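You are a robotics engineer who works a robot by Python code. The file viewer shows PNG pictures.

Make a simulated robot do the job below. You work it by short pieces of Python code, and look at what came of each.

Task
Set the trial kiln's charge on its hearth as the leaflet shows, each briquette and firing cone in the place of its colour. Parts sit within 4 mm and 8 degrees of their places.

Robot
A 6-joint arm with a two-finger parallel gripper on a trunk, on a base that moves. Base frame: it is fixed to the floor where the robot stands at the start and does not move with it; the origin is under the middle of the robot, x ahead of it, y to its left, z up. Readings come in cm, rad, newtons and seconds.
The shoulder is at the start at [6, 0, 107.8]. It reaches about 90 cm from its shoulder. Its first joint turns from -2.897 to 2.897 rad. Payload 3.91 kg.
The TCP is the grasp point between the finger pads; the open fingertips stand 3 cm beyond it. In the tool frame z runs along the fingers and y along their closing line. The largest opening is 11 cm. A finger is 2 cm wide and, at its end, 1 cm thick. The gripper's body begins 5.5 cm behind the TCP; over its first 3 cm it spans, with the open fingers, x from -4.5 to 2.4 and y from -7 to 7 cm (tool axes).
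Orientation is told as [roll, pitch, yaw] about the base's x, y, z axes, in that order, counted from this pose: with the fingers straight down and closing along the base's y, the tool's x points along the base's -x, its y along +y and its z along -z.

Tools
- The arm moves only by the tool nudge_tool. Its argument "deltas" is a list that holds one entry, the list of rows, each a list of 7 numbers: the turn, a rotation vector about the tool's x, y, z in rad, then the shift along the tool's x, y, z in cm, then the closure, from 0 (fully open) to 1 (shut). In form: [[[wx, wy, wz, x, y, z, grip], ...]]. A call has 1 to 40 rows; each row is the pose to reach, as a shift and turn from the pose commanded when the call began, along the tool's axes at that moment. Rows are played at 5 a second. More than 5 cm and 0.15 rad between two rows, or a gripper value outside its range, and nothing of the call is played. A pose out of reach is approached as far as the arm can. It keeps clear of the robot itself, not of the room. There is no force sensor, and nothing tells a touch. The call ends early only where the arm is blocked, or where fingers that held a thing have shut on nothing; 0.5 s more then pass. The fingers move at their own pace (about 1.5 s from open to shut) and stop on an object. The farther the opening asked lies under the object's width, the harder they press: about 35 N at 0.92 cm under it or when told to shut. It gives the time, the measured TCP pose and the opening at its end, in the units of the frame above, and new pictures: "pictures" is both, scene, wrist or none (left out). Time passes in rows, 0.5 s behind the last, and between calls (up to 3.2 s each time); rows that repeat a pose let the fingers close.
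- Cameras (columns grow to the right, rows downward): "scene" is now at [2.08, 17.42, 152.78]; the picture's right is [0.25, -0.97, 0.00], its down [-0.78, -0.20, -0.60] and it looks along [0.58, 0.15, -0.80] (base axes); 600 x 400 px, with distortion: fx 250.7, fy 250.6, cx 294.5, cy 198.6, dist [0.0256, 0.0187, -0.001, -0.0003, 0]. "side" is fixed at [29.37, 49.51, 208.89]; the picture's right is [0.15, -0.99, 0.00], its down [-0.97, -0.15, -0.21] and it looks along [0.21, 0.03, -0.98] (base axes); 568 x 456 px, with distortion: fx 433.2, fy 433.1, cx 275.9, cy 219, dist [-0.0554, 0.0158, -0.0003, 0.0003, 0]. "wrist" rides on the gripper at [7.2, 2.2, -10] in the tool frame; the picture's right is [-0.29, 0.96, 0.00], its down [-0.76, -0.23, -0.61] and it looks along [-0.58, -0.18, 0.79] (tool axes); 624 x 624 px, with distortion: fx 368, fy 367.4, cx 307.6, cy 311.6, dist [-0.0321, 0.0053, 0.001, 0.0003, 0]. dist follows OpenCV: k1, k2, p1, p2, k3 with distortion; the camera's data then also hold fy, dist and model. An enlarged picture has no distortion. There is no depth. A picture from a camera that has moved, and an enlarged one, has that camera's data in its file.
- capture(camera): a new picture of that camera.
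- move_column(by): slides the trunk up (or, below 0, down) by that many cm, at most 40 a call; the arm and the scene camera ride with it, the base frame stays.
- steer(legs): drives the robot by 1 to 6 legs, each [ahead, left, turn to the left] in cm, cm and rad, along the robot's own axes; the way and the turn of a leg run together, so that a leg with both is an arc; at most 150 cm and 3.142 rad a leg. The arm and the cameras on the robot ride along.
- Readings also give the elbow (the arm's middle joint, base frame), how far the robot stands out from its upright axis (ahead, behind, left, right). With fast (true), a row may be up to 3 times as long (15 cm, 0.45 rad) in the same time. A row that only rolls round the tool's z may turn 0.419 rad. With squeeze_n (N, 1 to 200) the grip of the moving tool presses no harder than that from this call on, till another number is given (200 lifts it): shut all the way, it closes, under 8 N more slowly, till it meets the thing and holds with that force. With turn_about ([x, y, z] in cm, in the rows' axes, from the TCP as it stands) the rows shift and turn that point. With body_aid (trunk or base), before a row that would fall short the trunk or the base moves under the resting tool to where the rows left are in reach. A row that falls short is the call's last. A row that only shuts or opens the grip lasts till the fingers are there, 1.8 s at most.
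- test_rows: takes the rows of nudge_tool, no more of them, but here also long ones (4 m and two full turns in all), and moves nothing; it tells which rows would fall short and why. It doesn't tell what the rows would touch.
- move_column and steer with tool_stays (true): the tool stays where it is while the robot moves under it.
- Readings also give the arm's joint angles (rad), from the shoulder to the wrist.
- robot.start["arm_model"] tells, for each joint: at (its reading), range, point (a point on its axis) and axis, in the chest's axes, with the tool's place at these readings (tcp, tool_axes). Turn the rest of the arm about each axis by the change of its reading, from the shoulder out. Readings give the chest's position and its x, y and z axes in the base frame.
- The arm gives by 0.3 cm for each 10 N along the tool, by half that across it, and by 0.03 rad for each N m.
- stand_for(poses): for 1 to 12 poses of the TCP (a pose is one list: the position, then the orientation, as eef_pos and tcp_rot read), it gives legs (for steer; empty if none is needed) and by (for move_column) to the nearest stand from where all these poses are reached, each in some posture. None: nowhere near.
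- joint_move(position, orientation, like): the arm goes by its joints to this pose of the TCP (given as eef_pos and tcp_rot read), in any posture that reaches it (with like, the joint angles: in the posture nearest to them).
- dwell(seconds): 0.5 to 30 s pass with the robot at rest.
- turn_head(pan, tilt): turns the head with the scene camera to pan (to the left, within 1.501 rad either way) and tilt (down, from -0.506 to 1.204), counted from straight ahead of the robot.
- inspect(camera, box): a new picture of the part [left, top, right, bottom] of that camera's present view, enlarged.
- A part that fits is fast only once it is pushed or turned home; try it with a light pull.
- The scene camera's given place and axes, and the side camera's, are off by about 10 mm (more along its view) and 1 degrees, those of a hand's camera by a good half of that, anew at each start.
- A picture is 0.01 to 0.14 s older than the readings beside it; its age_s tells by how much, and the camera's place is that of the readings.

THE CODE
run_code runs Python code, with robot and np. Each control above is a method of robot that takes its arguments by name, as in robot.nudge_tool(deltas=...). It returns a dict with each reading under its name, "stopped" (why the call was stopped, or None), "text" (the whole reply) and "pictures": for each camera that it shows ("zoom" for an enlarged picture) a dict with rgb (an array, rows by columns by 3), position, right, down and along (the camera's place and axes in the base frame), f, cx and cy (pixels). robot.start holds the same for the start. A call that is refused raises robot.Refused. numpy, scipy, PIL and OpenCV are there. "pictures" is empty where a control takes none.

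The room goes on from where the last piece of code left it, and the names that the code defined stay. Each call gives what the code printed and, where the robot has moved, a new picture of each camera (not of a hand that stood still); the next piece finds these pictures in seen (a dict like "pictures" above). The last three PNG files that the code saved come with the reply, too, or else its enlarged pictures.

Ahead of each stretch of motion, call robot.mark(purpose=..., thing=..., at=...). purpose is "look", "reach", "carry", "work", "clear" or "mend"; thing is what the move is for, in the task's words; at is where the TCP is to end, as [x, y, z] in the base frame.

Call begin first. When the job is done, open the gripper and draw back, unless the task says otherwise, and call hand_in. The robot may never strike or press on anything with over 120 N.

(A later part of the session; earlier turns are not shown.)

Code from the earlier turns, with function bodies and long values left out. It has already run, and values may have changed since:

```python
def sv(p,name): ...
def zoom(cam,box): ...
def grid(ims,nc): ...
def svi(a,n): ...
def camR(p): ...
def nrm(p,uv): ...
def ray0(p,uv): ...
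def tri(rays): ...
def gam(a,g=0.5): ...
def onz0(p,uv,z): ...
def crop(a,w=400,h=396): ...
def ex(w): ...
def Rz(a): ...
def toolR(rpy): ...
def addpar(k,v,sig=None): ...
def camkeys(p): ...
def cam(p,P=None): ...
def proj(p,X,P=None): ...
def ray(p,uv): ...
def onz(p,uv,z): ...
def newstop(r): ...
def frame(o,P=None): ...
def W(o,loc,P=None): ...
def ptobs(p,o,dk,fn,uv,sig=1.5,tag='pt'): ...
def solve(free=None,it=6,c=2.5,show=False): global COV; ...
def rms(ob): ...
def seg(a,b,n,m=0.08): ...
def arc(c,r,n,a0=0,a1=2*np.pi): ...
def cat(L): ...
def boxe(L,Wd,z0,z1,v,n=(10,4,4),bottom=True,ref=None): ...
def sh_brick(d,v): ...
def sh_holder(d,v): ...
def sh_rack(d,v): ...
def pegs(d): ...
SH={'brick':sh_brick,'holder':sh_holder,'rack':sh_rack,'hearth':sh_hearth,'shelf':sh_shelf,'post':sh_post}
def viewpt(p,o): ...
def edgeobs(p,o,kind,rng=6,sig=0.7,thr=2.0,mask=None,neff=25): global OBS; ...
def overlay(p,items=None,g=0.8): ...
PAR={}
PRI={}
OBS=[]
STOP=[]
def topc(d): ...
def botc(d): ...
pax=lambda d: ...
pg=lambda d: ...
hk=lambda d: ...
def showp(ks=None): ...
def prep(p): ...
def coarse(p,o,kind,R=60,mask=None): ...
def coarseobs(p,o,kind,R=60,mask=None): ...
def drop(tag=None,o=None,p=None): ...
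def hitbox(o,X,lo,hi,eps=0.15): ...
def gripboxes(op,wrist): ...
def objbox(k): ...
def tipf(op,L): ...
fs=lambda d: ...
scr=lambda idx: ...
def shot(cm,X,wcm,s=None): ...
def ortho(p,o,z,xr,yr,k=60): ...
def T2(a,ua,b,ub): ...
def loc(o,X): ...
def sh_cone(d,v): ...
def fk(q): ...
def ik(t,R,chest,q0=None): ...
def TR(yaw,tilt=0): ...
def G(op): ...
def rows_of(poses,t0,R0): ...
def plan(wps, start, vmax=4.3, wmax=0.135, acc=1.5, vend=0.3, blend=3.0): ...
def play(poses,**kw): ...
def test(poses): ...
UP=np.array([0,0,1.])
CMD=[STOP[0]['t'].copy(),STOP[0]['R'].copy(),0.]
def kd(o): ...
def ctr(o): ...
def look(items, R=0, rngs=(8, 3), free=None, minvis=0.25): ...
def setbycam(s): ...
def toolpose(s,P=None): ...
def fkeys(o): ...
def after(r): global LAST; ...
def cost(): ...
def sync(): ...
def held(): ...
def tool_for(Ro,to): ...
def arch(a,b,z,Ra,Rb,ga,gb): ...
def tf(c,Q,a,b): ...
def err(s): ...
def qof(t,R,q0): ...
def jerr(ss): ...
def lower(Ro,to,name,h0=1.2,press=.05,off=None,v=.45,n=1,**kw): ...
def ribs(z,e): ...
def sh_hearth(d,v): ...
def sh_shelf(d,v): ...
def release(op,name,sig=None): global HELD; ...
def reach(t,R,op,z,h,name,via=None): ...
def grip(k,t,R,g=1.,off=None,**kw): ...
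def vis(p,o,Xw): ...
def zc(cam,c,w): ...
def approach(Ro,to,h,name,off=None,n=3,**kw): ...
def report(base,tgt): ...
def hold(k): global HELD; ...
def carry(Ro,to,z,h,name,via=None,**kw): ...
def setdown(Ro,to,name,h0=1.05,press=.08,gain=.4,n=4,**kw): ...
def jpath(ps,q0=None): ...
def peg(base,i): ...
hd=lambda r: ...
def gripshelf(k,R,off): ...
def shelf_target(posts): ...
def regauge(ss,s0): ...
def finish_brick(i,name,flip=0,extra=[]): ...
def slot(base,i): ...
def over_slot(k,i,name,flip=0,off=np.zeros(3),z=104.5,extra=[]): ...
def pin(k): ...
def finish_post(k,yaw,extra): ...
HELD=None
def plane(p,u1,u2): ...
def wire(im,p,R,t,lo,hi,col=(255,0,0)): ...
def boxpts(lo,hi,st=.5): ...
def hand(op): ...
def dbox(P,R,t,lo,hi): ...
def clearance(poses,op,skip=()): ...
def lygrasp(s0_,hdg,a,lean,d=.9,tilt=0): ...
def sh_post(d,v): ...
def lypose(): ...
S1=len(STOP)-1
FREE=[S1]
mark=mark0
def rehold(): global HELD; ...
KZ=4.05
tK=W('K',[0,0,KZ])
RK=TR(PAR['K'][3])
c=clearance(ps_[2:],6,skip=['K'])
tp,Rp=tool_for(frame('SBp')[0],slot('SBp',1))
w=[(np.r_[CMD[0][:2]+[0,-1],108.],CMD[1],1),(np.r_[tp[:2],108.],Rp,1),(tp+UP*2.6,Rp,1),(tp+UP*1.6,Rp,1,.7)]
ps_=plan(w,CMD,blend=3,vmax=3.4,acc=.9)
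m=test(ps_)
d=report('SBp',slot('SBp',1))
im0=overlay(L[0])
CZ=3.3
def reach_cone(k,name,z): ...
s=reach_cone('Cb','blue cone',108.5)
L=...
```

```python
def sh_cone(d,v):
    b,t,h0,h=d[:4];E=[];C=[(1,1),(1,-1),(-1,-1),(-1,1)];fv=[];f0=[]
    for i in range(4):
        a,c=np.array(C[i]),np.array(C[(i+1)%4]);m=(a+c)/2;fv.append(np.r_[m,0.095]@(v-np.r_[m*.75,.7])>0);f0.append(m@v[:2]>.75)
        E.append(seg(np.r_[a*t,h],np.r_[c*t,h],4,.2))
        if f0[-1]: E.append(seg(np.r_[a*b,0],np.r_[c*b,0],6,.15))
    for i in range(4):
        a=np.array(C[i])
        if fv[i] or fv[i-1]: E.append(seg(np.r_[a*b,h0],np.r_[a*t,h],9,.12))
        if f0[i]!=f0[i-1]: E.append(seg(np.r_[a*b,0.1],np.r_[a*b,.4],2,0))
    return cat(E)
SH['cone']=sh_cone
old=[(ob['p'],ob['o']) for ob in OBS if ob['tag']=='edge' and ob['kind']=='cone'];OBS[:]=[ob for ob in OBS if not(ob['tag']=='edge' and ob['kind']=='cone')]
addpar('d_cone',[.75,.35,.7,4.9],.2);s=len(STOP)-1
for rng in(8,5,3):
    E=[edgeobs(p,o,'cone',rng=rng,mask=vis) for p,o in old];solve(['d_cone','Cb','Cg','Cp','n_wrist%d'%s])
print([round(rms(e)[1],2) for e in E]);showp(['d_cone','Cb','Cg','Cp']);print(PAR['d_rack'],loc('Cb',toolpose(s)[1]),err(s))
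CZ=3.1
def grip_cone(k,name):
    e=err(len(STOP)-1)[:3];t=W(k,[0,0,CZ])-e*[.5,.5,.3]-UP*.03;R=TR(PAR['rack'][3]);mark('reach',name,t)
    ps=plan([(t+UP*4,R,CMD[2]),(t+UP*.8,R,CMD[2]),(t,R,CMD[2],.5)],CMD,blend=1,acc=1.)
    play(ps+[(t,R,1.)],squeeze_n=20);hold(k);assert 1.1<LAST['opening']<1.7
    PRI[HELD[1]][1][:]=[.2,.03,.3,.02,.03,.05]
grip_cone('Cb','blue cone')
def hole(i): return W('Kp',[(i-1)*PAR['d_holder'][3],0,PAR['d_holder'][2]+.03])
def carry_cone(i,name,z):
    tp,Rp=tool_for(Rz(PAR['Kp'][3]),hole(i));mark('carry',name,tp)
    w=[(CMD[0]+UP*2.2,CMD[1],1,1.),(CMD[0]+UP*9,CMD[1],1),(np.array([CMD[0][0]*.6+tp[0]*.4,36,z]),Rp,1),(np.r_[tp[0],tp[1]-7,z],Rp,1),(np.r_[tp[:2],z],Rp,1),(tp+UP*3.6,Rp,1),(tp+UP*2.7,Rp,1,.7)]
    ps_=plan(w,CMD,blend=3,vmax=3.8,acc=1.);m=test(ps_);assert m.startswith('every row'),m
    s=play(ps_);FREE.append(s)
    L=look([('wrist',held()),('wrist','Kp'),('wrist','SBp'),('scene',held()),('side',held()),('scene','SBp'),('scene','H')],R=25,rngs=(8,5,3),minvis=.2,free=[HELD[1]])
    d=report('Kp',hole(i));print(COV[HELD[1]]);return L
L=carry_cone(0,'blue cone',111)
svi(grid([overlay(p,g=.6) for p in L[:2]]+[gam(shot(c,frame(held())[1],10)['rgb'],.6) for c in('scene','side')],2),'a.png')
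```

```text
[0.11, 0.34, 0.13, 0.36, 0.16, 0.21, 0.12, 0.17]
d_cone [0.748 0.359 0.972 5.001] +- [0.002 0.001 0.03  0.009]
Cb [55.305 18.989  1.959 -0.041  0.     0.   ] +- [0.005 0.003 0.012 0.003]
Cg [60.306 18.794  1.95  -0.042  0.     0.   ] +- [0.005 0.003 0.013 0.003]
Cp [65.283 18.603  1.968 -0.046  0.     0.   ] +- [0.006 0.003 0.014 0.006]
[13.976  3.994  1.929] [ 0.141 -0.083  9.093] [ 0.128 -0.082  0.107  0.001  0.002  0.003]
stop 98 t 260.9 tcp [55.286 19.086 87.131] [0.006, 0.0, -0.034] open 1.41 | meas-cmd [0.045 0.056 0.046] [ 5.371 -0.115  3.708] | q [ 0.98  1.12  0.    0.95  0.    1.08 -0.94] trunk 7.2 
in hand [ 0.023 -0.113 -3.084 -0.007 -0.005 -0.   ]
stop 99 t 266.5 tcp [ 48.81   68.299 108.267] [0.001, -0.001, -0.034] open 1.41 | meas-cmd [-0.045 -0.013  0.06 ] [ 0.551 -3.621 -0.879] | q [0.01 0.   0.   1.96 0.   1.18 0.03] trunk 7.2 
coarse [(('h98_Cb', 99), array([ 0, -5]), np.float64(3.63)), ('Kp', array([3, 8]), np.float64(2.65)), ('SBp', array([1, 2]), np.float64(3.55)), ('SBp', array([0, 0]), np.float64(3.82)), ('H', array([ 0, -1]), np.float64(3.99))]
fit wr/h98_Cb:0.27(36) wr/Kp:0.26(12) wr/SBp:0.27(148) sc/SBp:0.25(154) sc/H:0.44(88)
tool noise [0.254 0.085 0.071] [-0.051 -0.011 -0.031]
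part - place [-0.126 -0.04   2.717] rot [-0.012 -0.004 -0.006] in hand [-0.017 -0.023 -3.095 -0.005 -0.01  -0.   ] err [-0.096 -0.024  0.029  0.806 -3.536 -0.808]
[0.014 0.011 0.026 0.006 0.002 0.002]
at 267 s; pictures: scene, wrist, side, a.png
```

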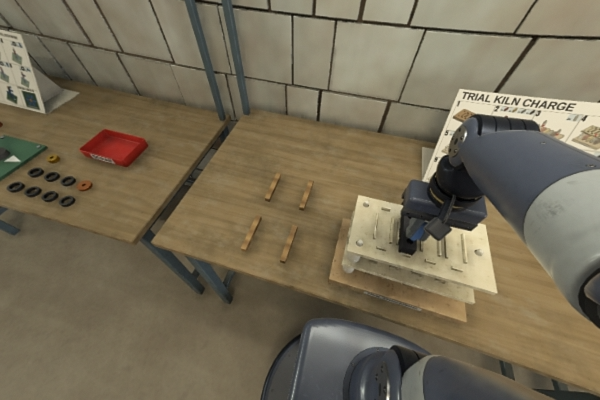

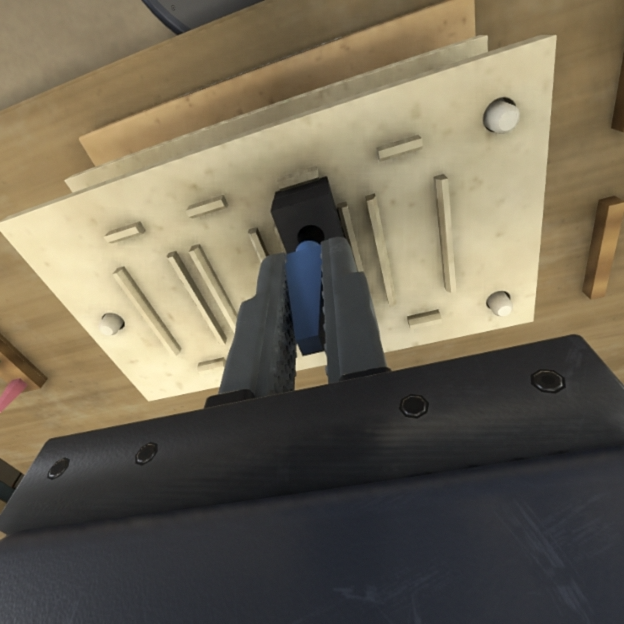

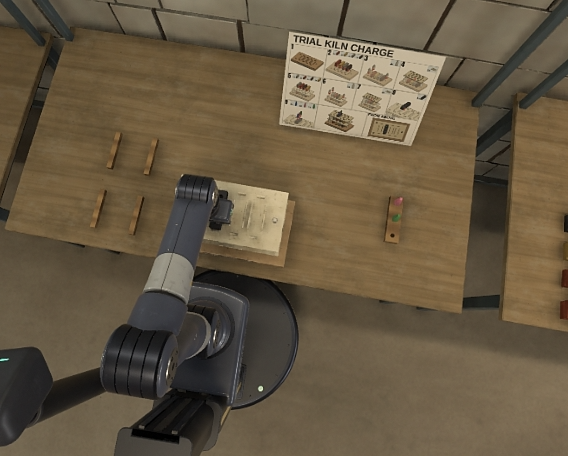

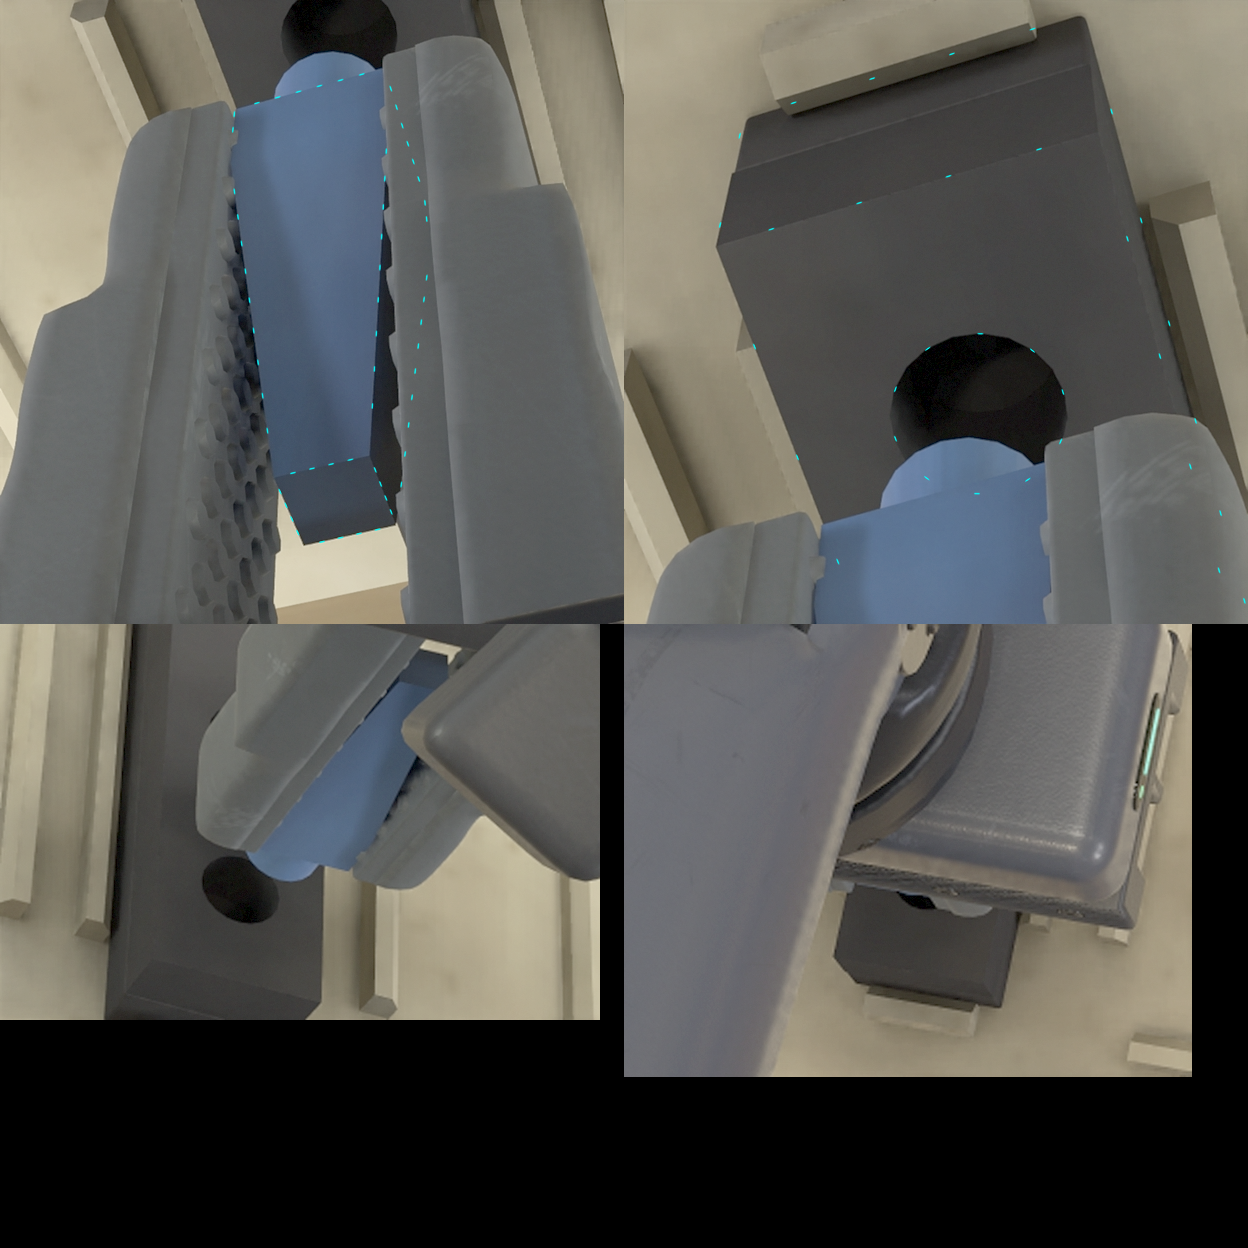

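```python
def tighten():
    PRI[HELD[1]][1][4]=.003;solve([HELD[1],'n_wrist%d'%(len(STOP)-1)])
def look_cone(i):
    L=look([('wrist',held()),('wrist','Kp'),('wrist','SBp')],R=20,rngs=(8,5,3),minvis=.1,free=[HELD[1]]);return L,report('Kp',hole(i))
tighten();regauge(FREE[-4:],S1);Rc=Rz(PAR['Kp'][3])
s=approach(Rc,hole(0),1.45,'blue cone',off=.5*err(len(STOP)-1)[:3],n=4);FREE.append(s)
L,d=look_cone(0);im0=overlay(L[1],g=.6)
if np.hypot(*d[:2])<.16:
    s=approach(Rc,hole(0),-.08,'blue cone',off=.6*err(s)[:3]*[1,1,0],n=6);rehold();L,d=look_cone(0)
svi(grid([im0,overlay(L[1],g=.6)],2),'a.png')
```

```text
gauge [-0.024 -0.005  0.086  0.571 -0.328  0.74 ] left [-0.073 -0.019 -0.057  0.236 -3.209 -1.548]
stop 100 t 267.7 tcp [ 49.049  68.39  106.897] [0.007, 0.003, -0.035] open 1.41 | meas-cmd [ 0.117  0.083 -0.099] [-0.79   0.06   0.879] | q [0.01 0.03 0.   1.98 0.01 1.14 0.02] trunk 7.2 
coarse [(('h98_Cb', 100), array([1, 0]), np.float64(3.6)), ('Kp', array([10,  2]), np.float64(2.6)), ('SBp', array([3, 2]), np.float64(3.5))]
fit wr/h98_Cb:0.25(36) wr/Kp:0.26(9) wr/SBp:0.26(132)
tool noise [ 0.837 -0.023 -0.632] [-0.082 -0.107 -0.045]
part - place [ 0.07  -0.014  1.337] rot [-0.004 -0.001 -0.002] in hand [-0.019 -0.017 -3.092 -0.002 -0.009 -0.   ] err [ 0.035 -0.024 -0.144  0.047  0.037  0.247]
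stop 101 t 269.0 tcp [ 48.873  68.418 105.494] [0.007, 0.001, -0.035] open 1.41 | meas-cmd [-0.003  0.104  0.059] [-1.681  0.189 -2.472] | q [0.01 0.05 0.   2.01 0.01 1.09 0.02] trunk 7.2 
coarse [(('h101_Cb', 101), array([1, 0]), np.float64(3.95)), ('SBp', array([2, 2]), np.float64(3.45))]
fit wr/h101_Cb:0.17(37) wr/SBp:0.11(119)
tool noise [-0.035  0.028 -0.426] [-0.04  -0.03  -0.016]
part - place [-0.066  0.075 -0.034] rot [-0.006 -0.001 -0.005] in hand [-0.018 -0.022 -3.089 -0.003 -0.01  -0.001] err [-0.043  0.074  0.043 -1.716  0.217 -2.898]
at 269 s; pictures: scene, wrist, side, a.png
```

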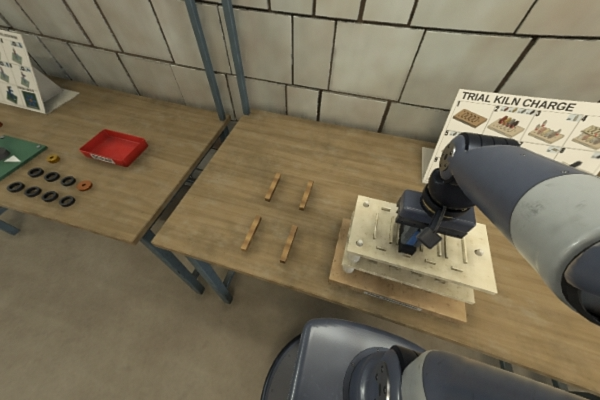

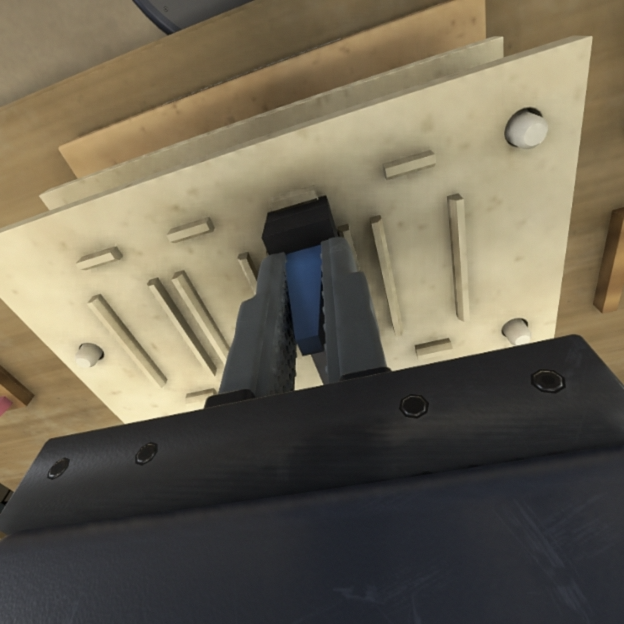

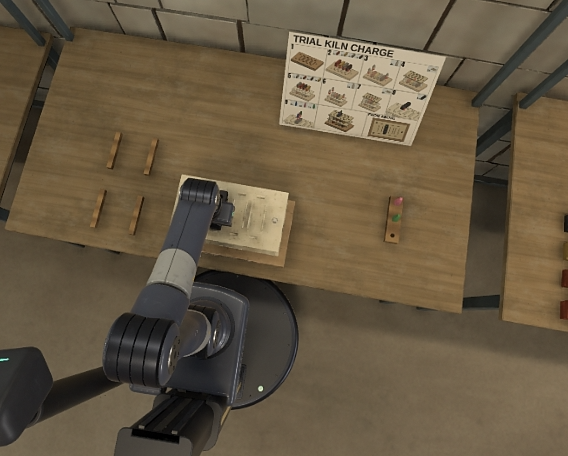

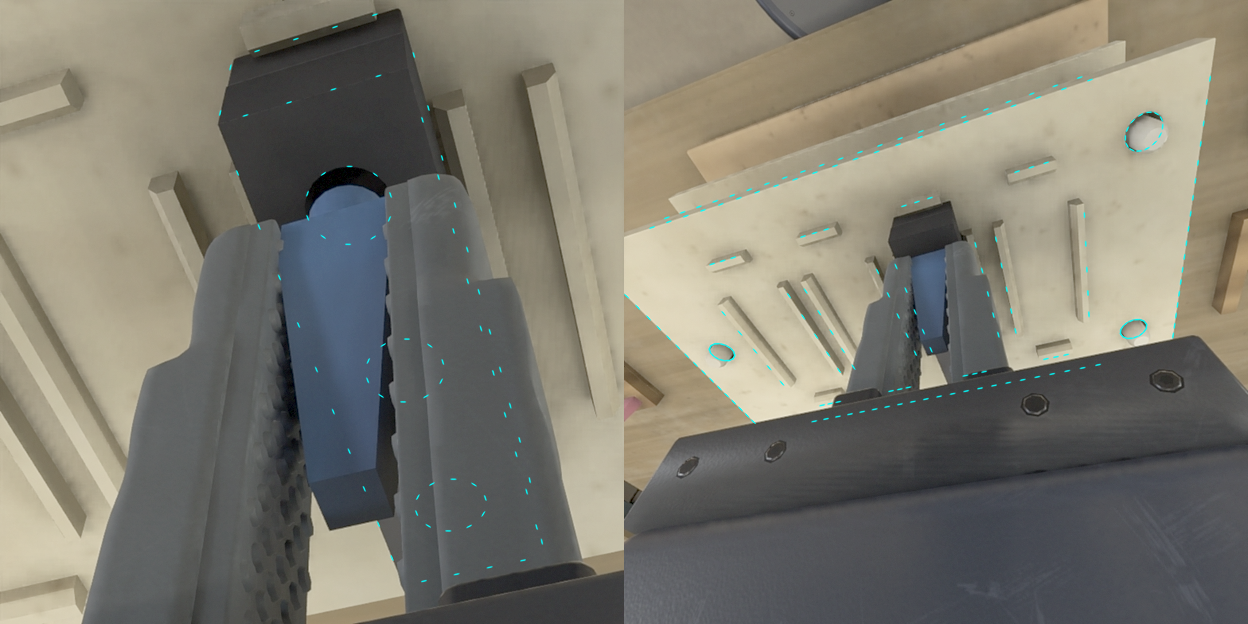

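```python
release(2.8,'blue cone')
s=reach_cone('Cp','pink cone',113.5)
L=look([('wrist','Cp'),('side','Cbp'),('scene','Cbp'),('side','Kp'),('scene','Kp'),('wrist','Cg'),('wrist','rack'),('side','SBp'),('scene','SBp'),('scene','H')],R=20,rngs=(8,5,3),minvis=.2,free=['Cbp','Cp'])
print(loc('Kp',frame('Cbp')[1]),PAR['Cbp'],loc('Cp',toolpose(s)[1]),err(s));svi(grid([overlay(p) for p in L[:4]],2),'a.png')
```

```text
stop 102 t 269.7 tcp [ 48.934  68.341 105.348] [0.005, 0.002, -0.035] open 2.82 | meas-cmd [ 0.058  0.027 -0.087] [-3.794  0.253 -1.868] | q [0.01 0.05 0.   2.01 0.01 1.08 0.03] trunk 7.2 
every row is in reach [((2.25, 14), ('fing', 'Cp.1')), ((3.56, 0), ('fing', 'Cbp.1')), ((4.11, 14), ('fing', 'Cg.1'))]
stop 103 t 274.5 tcp [65.196 18.719 92.678] [0.003, 0.001, -0.038] open 3.07 | meas-cmd [-0.086  0.116 -0.077] [1.804 1.449 2.01 ] | q [ 0.86  1.24  0.    0.52  0.    1.38 -0.82] trunk 7.2 
coarse [('Cp', array([13,  7]), np.float64(3.59)), ('Cbp', array([10,  2]), np.float64(3.91)), ('Cbp', array([16,  2]), np.float64(3.74)), ('Kp', array([3, 1]), np.float64(3.95)), ('Kp', array([2, 0]), np.float64(4.0)), ('Cg', array([17,  6]), np.float64(3.52)), ('rack', array([ 0, -9]), np.float64(3.67)), ('SBp', array([0, 0]), np.float64(3.71)), ('SBp', array([0, 1]), np.float64(3.78)), ('H', array([ 0, -2]), np.float64(4.0))]
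fit wr/Cp:0.18(58) si/Cbp:0.39(59) sc/Cbp:0.30(59) si/Kp:2.40(49) sc/Kp:1.29(47) wr/Cg:0.24(59) wr/rack:0.33(32) si/SBp:0.26(190) sc/SBp:0.43(191) sc/H:0.41(88)
tool noise [ 1.036  0.436 -0.339] [-0.055 -0.085 -0.027]
[-3.25  -0.124  2.474] [48.823 68.189 20.241 -0.039  0.     0.002] [-0.151  0.024  8.592] [-0.141  0.031 -0.104  0.003  0.002  0.002]
at 275 s; pictures: scene, wrist, side, a.png
```

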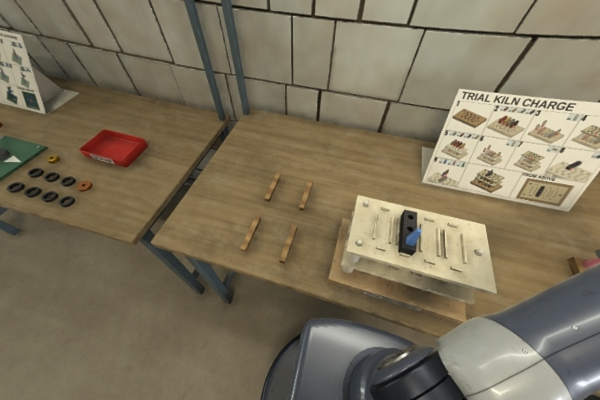

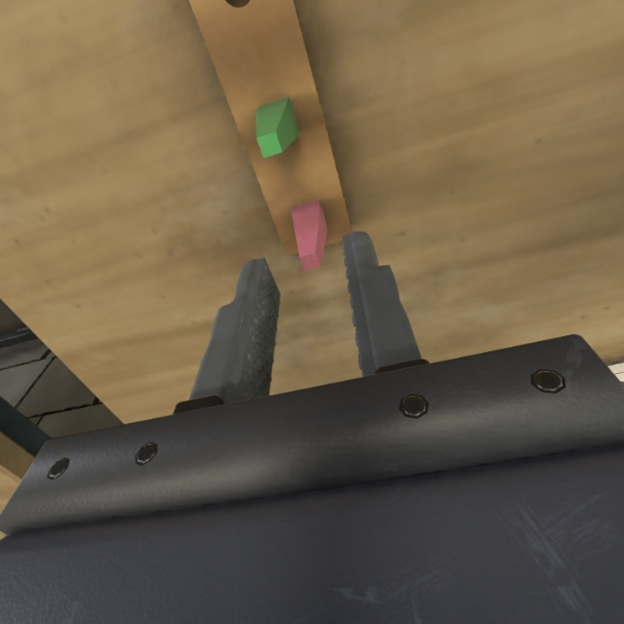

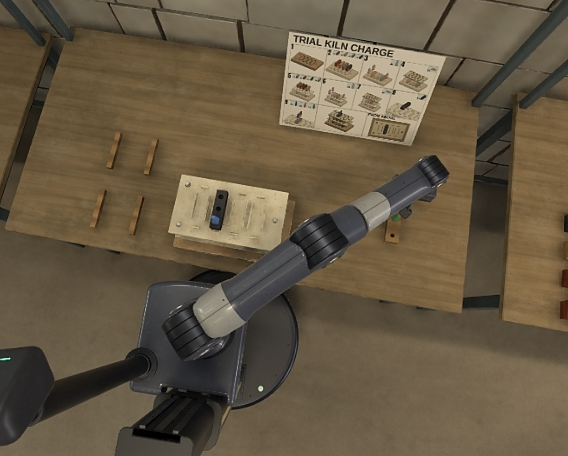

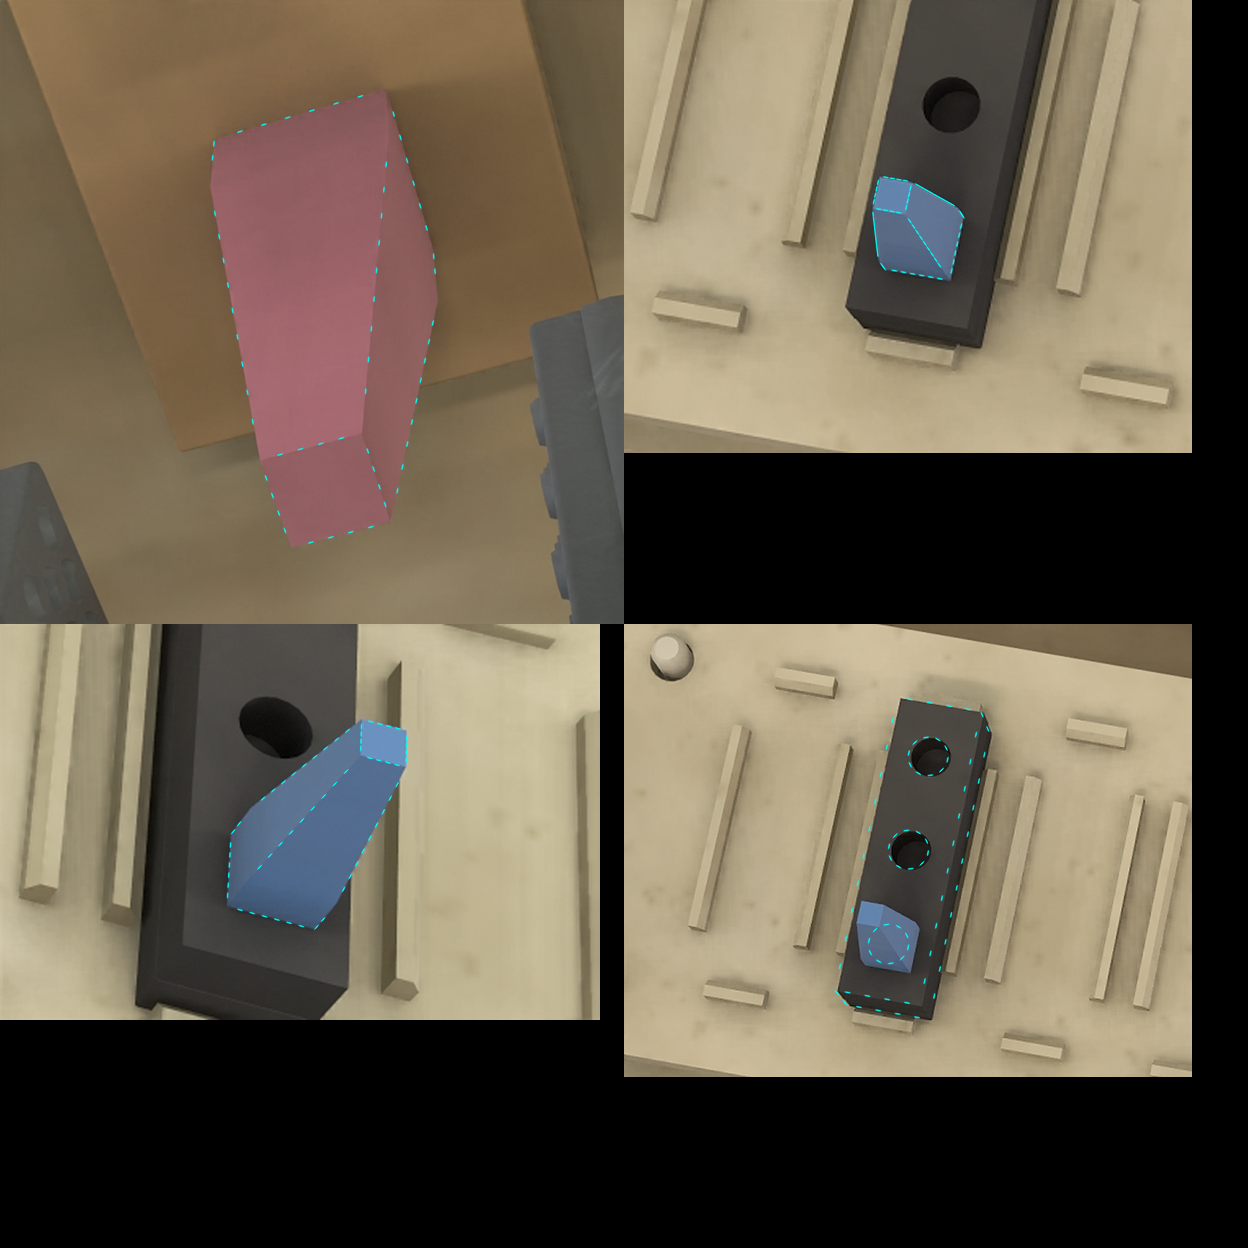

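```python
def refit(ks):
    for k in ks: drop('edge',o=k);PRI[k][0][:]=PAR[k]
    L=look([(c,k) for k in ks for c in('side','scene')],R=12,rngs=(6,3),minvis=.1,free=ks)
    for k in ks: print(k,loc('H',frame(k)[1]),'yaw',round(PAR[k][3]-PAR['H'][3],3),'tilt',PAR[k][4:])
    return L
refit(['SBp','Kp','Cbp'])
grip_cone('Cp','pink cone')
L=carry_cone(1,'pink cone',111.5);tighten();report('Kp',hole(1))
svi(grid([overlay(p,g=.6) for p in L[:2]],2),'a.png')
```

```text
coarse [('SBp', array([0, 0]), np.float64(3.71)), ('SBp', array([-1,  1]), np.float64(3.79)), ('Kp', array([3, 2]), np.float64(3.95)), ('Kp', array([0, 1]), np.float64(4.0)), ('Cbp', array([0, 1]), np.float64(3.9)), ('Cbp', array([-1,  2]), np.float64(3.71))]
fit si/SBp:0.18(191) sc/SBp:0.15(195) si/Kp:0.11(49) sc/Kp:0.18(47) si/Cbp:0.15(59) sc/Cbp:0.13(59)
tool noise [ 1.036  0.436 -0.339] [-0.055 -0.085 -0.027]
SBp [-0.038  0.05  17.67 ] yaw 0.002 tilt [-0.002  0.001]
Kp [-0.167  2.452 17.763] yaw 0.003 tilt [ 0.004 -0.001]
Cbp [-3.425  2.365 20.314] yaw 0.004 tilt [-0.     0.003]
stop 104 t 277.0 tcp [65.362 18.647 87.318] [0.002, -0.005, -0.036] open 1.41 | meas-cmd [0.001 0.06  0.157] [ 1.248 -5.407  1.118] | q [ 0.86  1.32  0.    0.53  0.    1.29 -0.82] trunk 7.2 
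in hand [-0.087 -0.052 -3.258 -0.005 -0.001  0.005]
stop 105 t 282.7 tcp [ 52.064  68.205 108.253] [0.002, -0.003, -0.036] open 1.41 | meas-cmd [-0.054  0.096 -0.124] [1.228 2.11  0.366] | q [0.01 0.09 0.   1.87 0.   1.18 0.03] trunk 7.2 
coarse [(('h104_Cp', 105), array([-4, 10]), np.float64(3.56)), ('Kp', array([ 5, -7]), np.float64(3.12)), ('SBp', array([ 1, -1]), np.float64(3.65)), ('SBp', array([0, 1]), np.float64(3.81)), ('H', array([-1, -2]), np.float64(3.99))]
fit wr/h104_Cp:0.28(37) wr/Kp:0.23(20) wr/SBp:0.39(123) sc/SBp:0.23(170) sc/H:0.39(88)
tool noise [ 0.433 -1.166  0.737] [ 0.046 -0.086  0.019]
part - place [0.012 0.014 2.701] rot [ 0.001 -0.     0.   ] in hand [-0.066 -0.01  -3.152 -0.001  0.003  0.003] err [-0.008  0.01  -0.105  1.66   0.945  1.104]
[0.013 0.011 0.026 0.006 0.002 0.002]
part - place [0.012 0.01  2.701] rot [ 0.    -0.    -0.001] in hand [-0.066 -0.014 -3.152 -0.003  0.002  0.003] err [-0.008  0.01  -0.105  1.66   0.945  1.105]
at 283 s; pictures: scene, wrist, side, a.png
```

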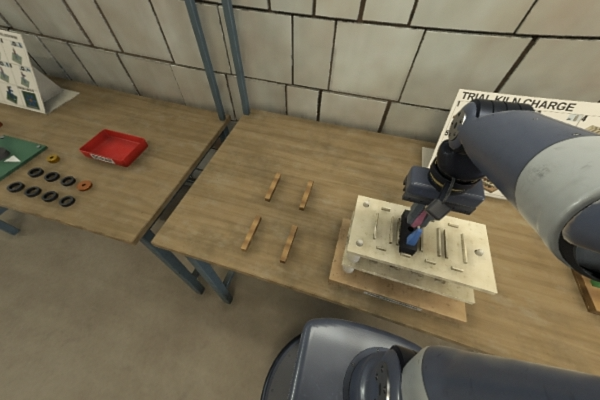

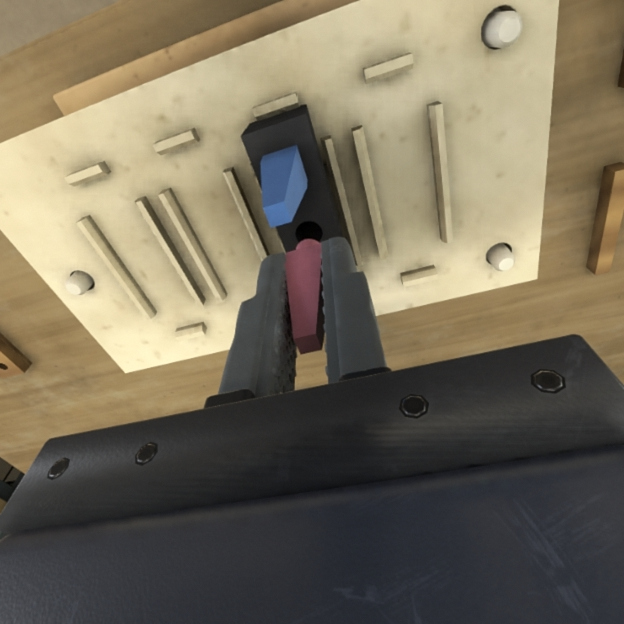

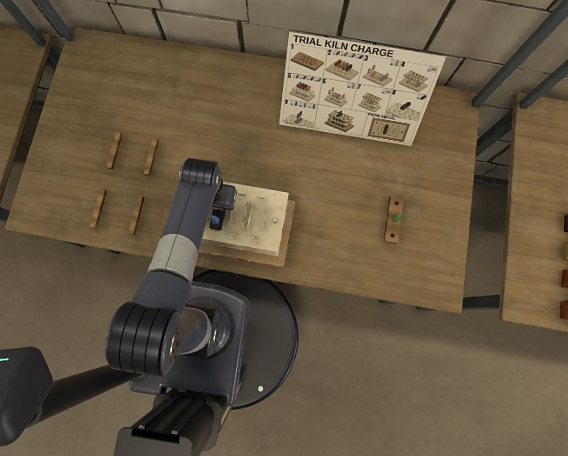

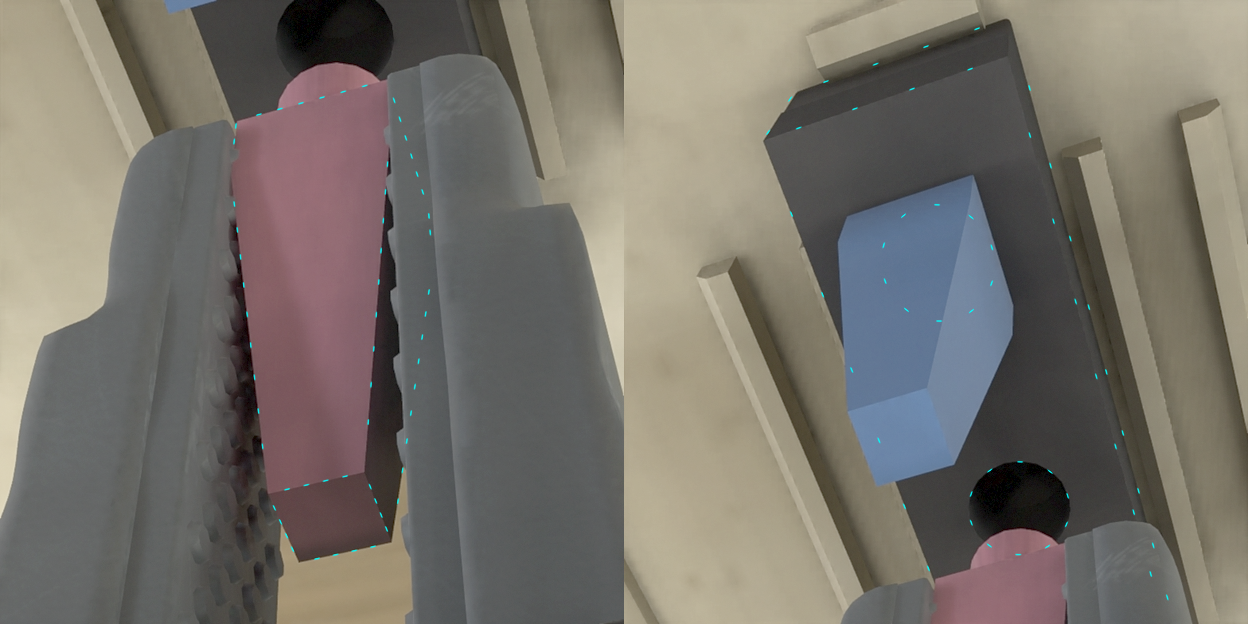

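```python
setdown(Rz(PAR['Kp'][3]),hole(1),'pink cone',h0=1.5,press=.03,n=5)
rehold();L,d=look_cone(1);im0=overlay(L[1],g=.6)
assert abs(d[2])<.25 and np.abs(d[:2]).max()<.2
release(2.8,'pink cone')
s=reach_cone('Cg','green cone',113.5)
L0=look([('wrist','Cg'),('wrist','rack'),('scene','H')],R=20,rngs=(8,5,3),minvis=.2,free=['Cg'])
L=refit(['SBp','Kp','Cbp','Cpp'])
print(loc('Cg',toolpose(s)[1]),err(s));svi(grid([im0,overlay(L0[0])]+[overlay(p) for p in L[-2:]],2),'a.png')
```

```text
stop 106 t 284.6 tcp [ 52.173  68.074 105.599] [0.001, -0.003, -0.036] open 1.41 | meas-cmd [ 0.064 -0.054  0.059] [ 3.426 -1.266 -2.078] | q [0.01 0.13 0.   1.92 0.   1.09 0.03] trunk 7.2 
coarse [(('h106_Cp', 106), array([ 0, -1]), np.float64(3.89)), ('Kp', array([-6, 15]), np.float64(2.91)), ('SBp', array([-2,  3]), np.float64(3.59))]
fit wr/h106_Cp:0.22(35) wr/Kp:0.30(9) wr/SBp:0.35(114)
tool noise [ 1.071 -0.935  0.119] [-0.083  0.089 -0.057]
part - place [-0.012  0.046 -0.025] rot [ 0.001 -0.001 -0.001] in hand [-0.066 -0.014 -3.149 -0.002  0.002  0.002] err [-0.019  0.036  0.002  4.498 -2.2   -1.958]
stop 107 t 285.2 tcp [ 52.169  68.059 105.548] [0.001, -0.003, -0.036] open 2.81 | meas-cmd [ 0.06  -0.068  0.008] [ 2.897 -0.886 -2.001] | q [0.01 0.13 0.   1.92 0.   1.08 0.03] trunk 7.2 
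every row is in reach [((2.27, 13), ('fing', 'Cg.1')), ((3.65, 0), ('fing', 'Cpp.1')), ((4.45, 13), ('fing', 'Cg.0'))]
stop 108 t 290.0 tcp [60.424 18.711 92.674] [0.002, 0.004, -0.039] open 3.07 | meas-cmd [ 0.118 -0.083 -0.064] [0.6   2.507 1.184] | q [ 0.92  1.13  0.    0.74 -0.    1.27 -0.87] trunk 7.2 
coarse [('Cg', array([3, 1]), np.float64(3.63)), ('rack', array([1, 1]), np.float64(3.49)), ('H', array([-1, -2]), np.float64(3.99))]
fit wr/Cg:0.17(59) wr/rack:0.41(41) sc/H:0.42(88)
tool noise [1.15  0.082 0.008] [-0.044 -0.015  0.07 ]
coarse [('SBp', array([0, 0]), np.float64(3.75)), ('SBp', array([0, 2]), np.float64(3.78)), ('Kp', array([0, 0]), np.float64(3.81)), ('Kp', array([-1,  1]), np.float64(4.0)), ('Cbp', array([-1,  0]), np.float64(3.89)), ('Cbp', array([1, 0]), np.float64(3.71)), ('Cpp', array([-1, -1]), np.float64(4.0)), ('Cpp', array([ 2, -1]), np.float64(3.85))]
fit si/SBp:0.17(198) sc/SBp:0.18(195) si/Kp:0.07(36) sc/Kp:0.11(29) si/Cbp:0.11(59) sc/Cbp:0.11(59) si/Cpp:0.11(59) sc/Cpp:0.11(55)
tool noise [1.149 0.083 0.008] [-0.044 -0.015  0.07 ]
SBp [-0.035  0.056 17.671] yaw 0.002 tilt [-0.002  0.001]
Kp [-0.171  2.47  17.767] yaw 0.005 tilt [ 0.    -0.001]
Cbp [-3.422  2.394 20.331] yaw 0.004 tilt [0.    0.001]
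Cpp [-0.167  2.505 20.306] yaw 0.009 tilt [-0.001  0.001]
[ 0.079 -0.096  8.706] [ 0.075 -0.098  0.006  0.002  0.003  0.001]
at 290 s; pictures: scene, wrist, side, a.png
```

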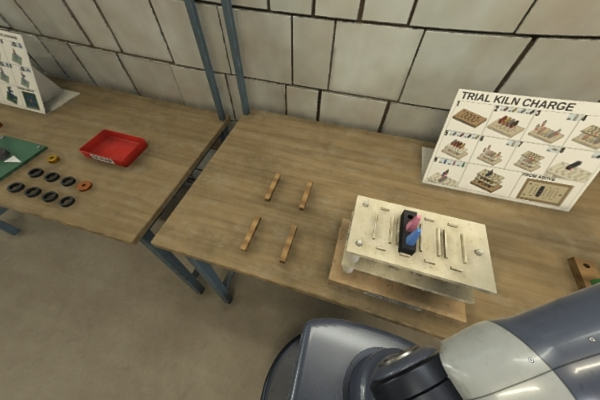

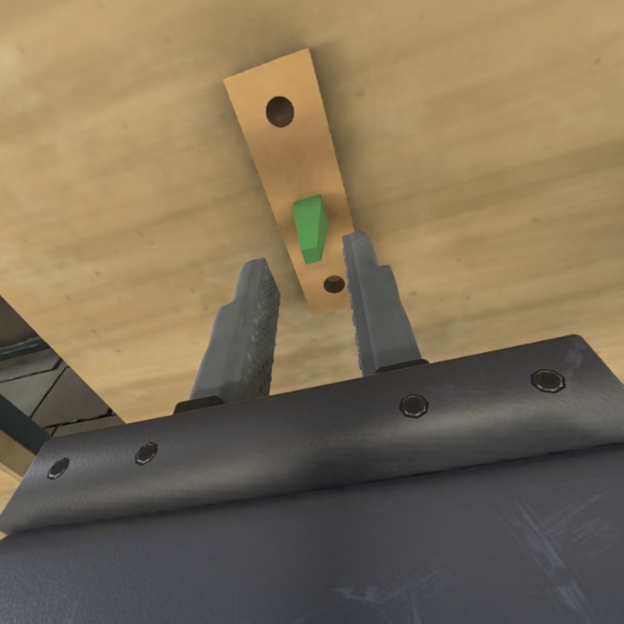

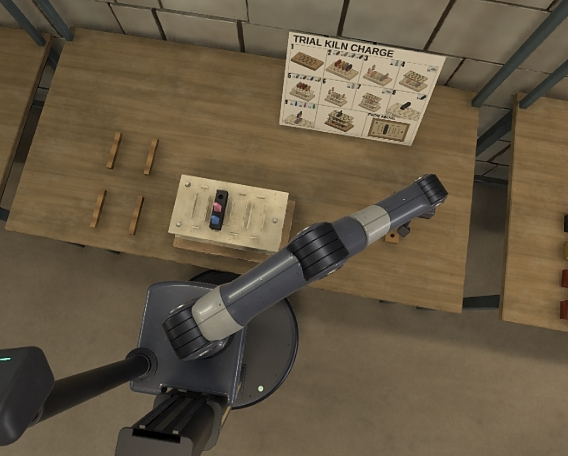

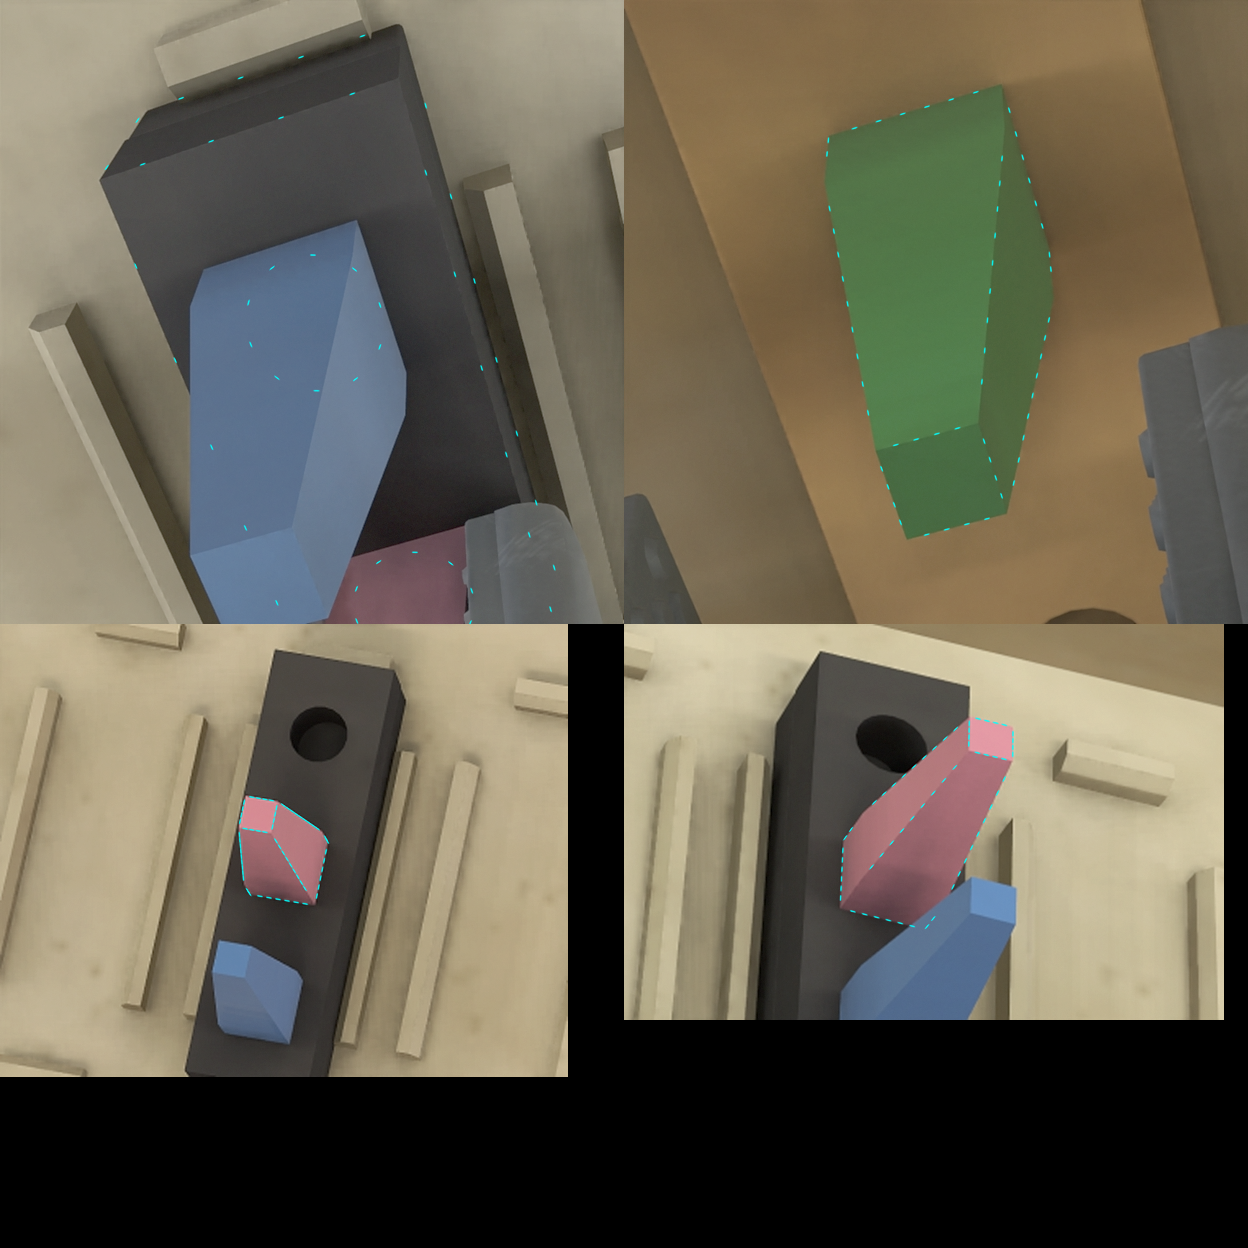

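```python
grip_cone('Cg','green cone')
L=carry_cone(2,'green cone',111.5);tighten();report('Kp',hole(2))
svi(grid([overlay(p,g=.6) for p in L[:2]],2),'a.png')
```

```text
stop 109 t 292.7 tcp [60.309 18.805 87.142] [0.0, 0.002, -0.039] open 1.37 | meas-cmd [ 0.041 -0.039  0.036] [-0.221  1.683  0.075] | q [ 0.92  1.2   0.    0.77 -0.    1.17 -0.87] trunk 7.2 
in hand [ 0.001 -0.009 -3.104 -0.003  0.    -0.002]
stop 110 t 298.4 tcp [ 55.143  67.88  108.15 ] [-0.003, -0.001, -0.037] open 1.37 | meas-cmd [-0.103 -0.149 -0.08 ] [-3.142 -1.574 -0.815] | q [ 0.02  0.18  0.    1.78 -0.    1.18  0.02] trunk 7.2 
coarse [(('h109_Cg', 110), array([4, 7]), np.float64(3.69)), ('Kp', array([0, 1]), np.float64(3.21)), ('SBp', array([-2,  0]), np.float64(3.54)), ('SBp', array([0, 1]), np.float64(3.72)), ('H', array([ 1, -1]), np.float64(3.99))]
fit wr/h109_Cg:0.21(31) wr/Kp:0.26(24) wr/SBp:0.41(107) sc/SBp:0.22(180) sc/H:0.44(87)
tool noise [ 1.406 -1.062  0.124] [-0.009  0.079  0.061]
part - place [-0.01  -0.097  2.663] rot [-0.007 -0.001  0.004] in hand [ 0.091 -0.019 -3.122  0.004 -0.005 -0.001] err [-0.113 -0.07  -0.02  -1.736 -2.635 -0.693]
[0.014 0.012 0.027 0.006 0.002 0.002]
part - place [-0.012 -0.091  2.664] rot [-0.006 -0.001  0.006] in hand [ 0.09  -0.012 -3.121  0.007 -0.004 -0.001] err [-0.113 -0.07  -0.02  -1.736 -2.635 -0.695]
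at 298 s; pictures: scene, wrist, side, a.png
```

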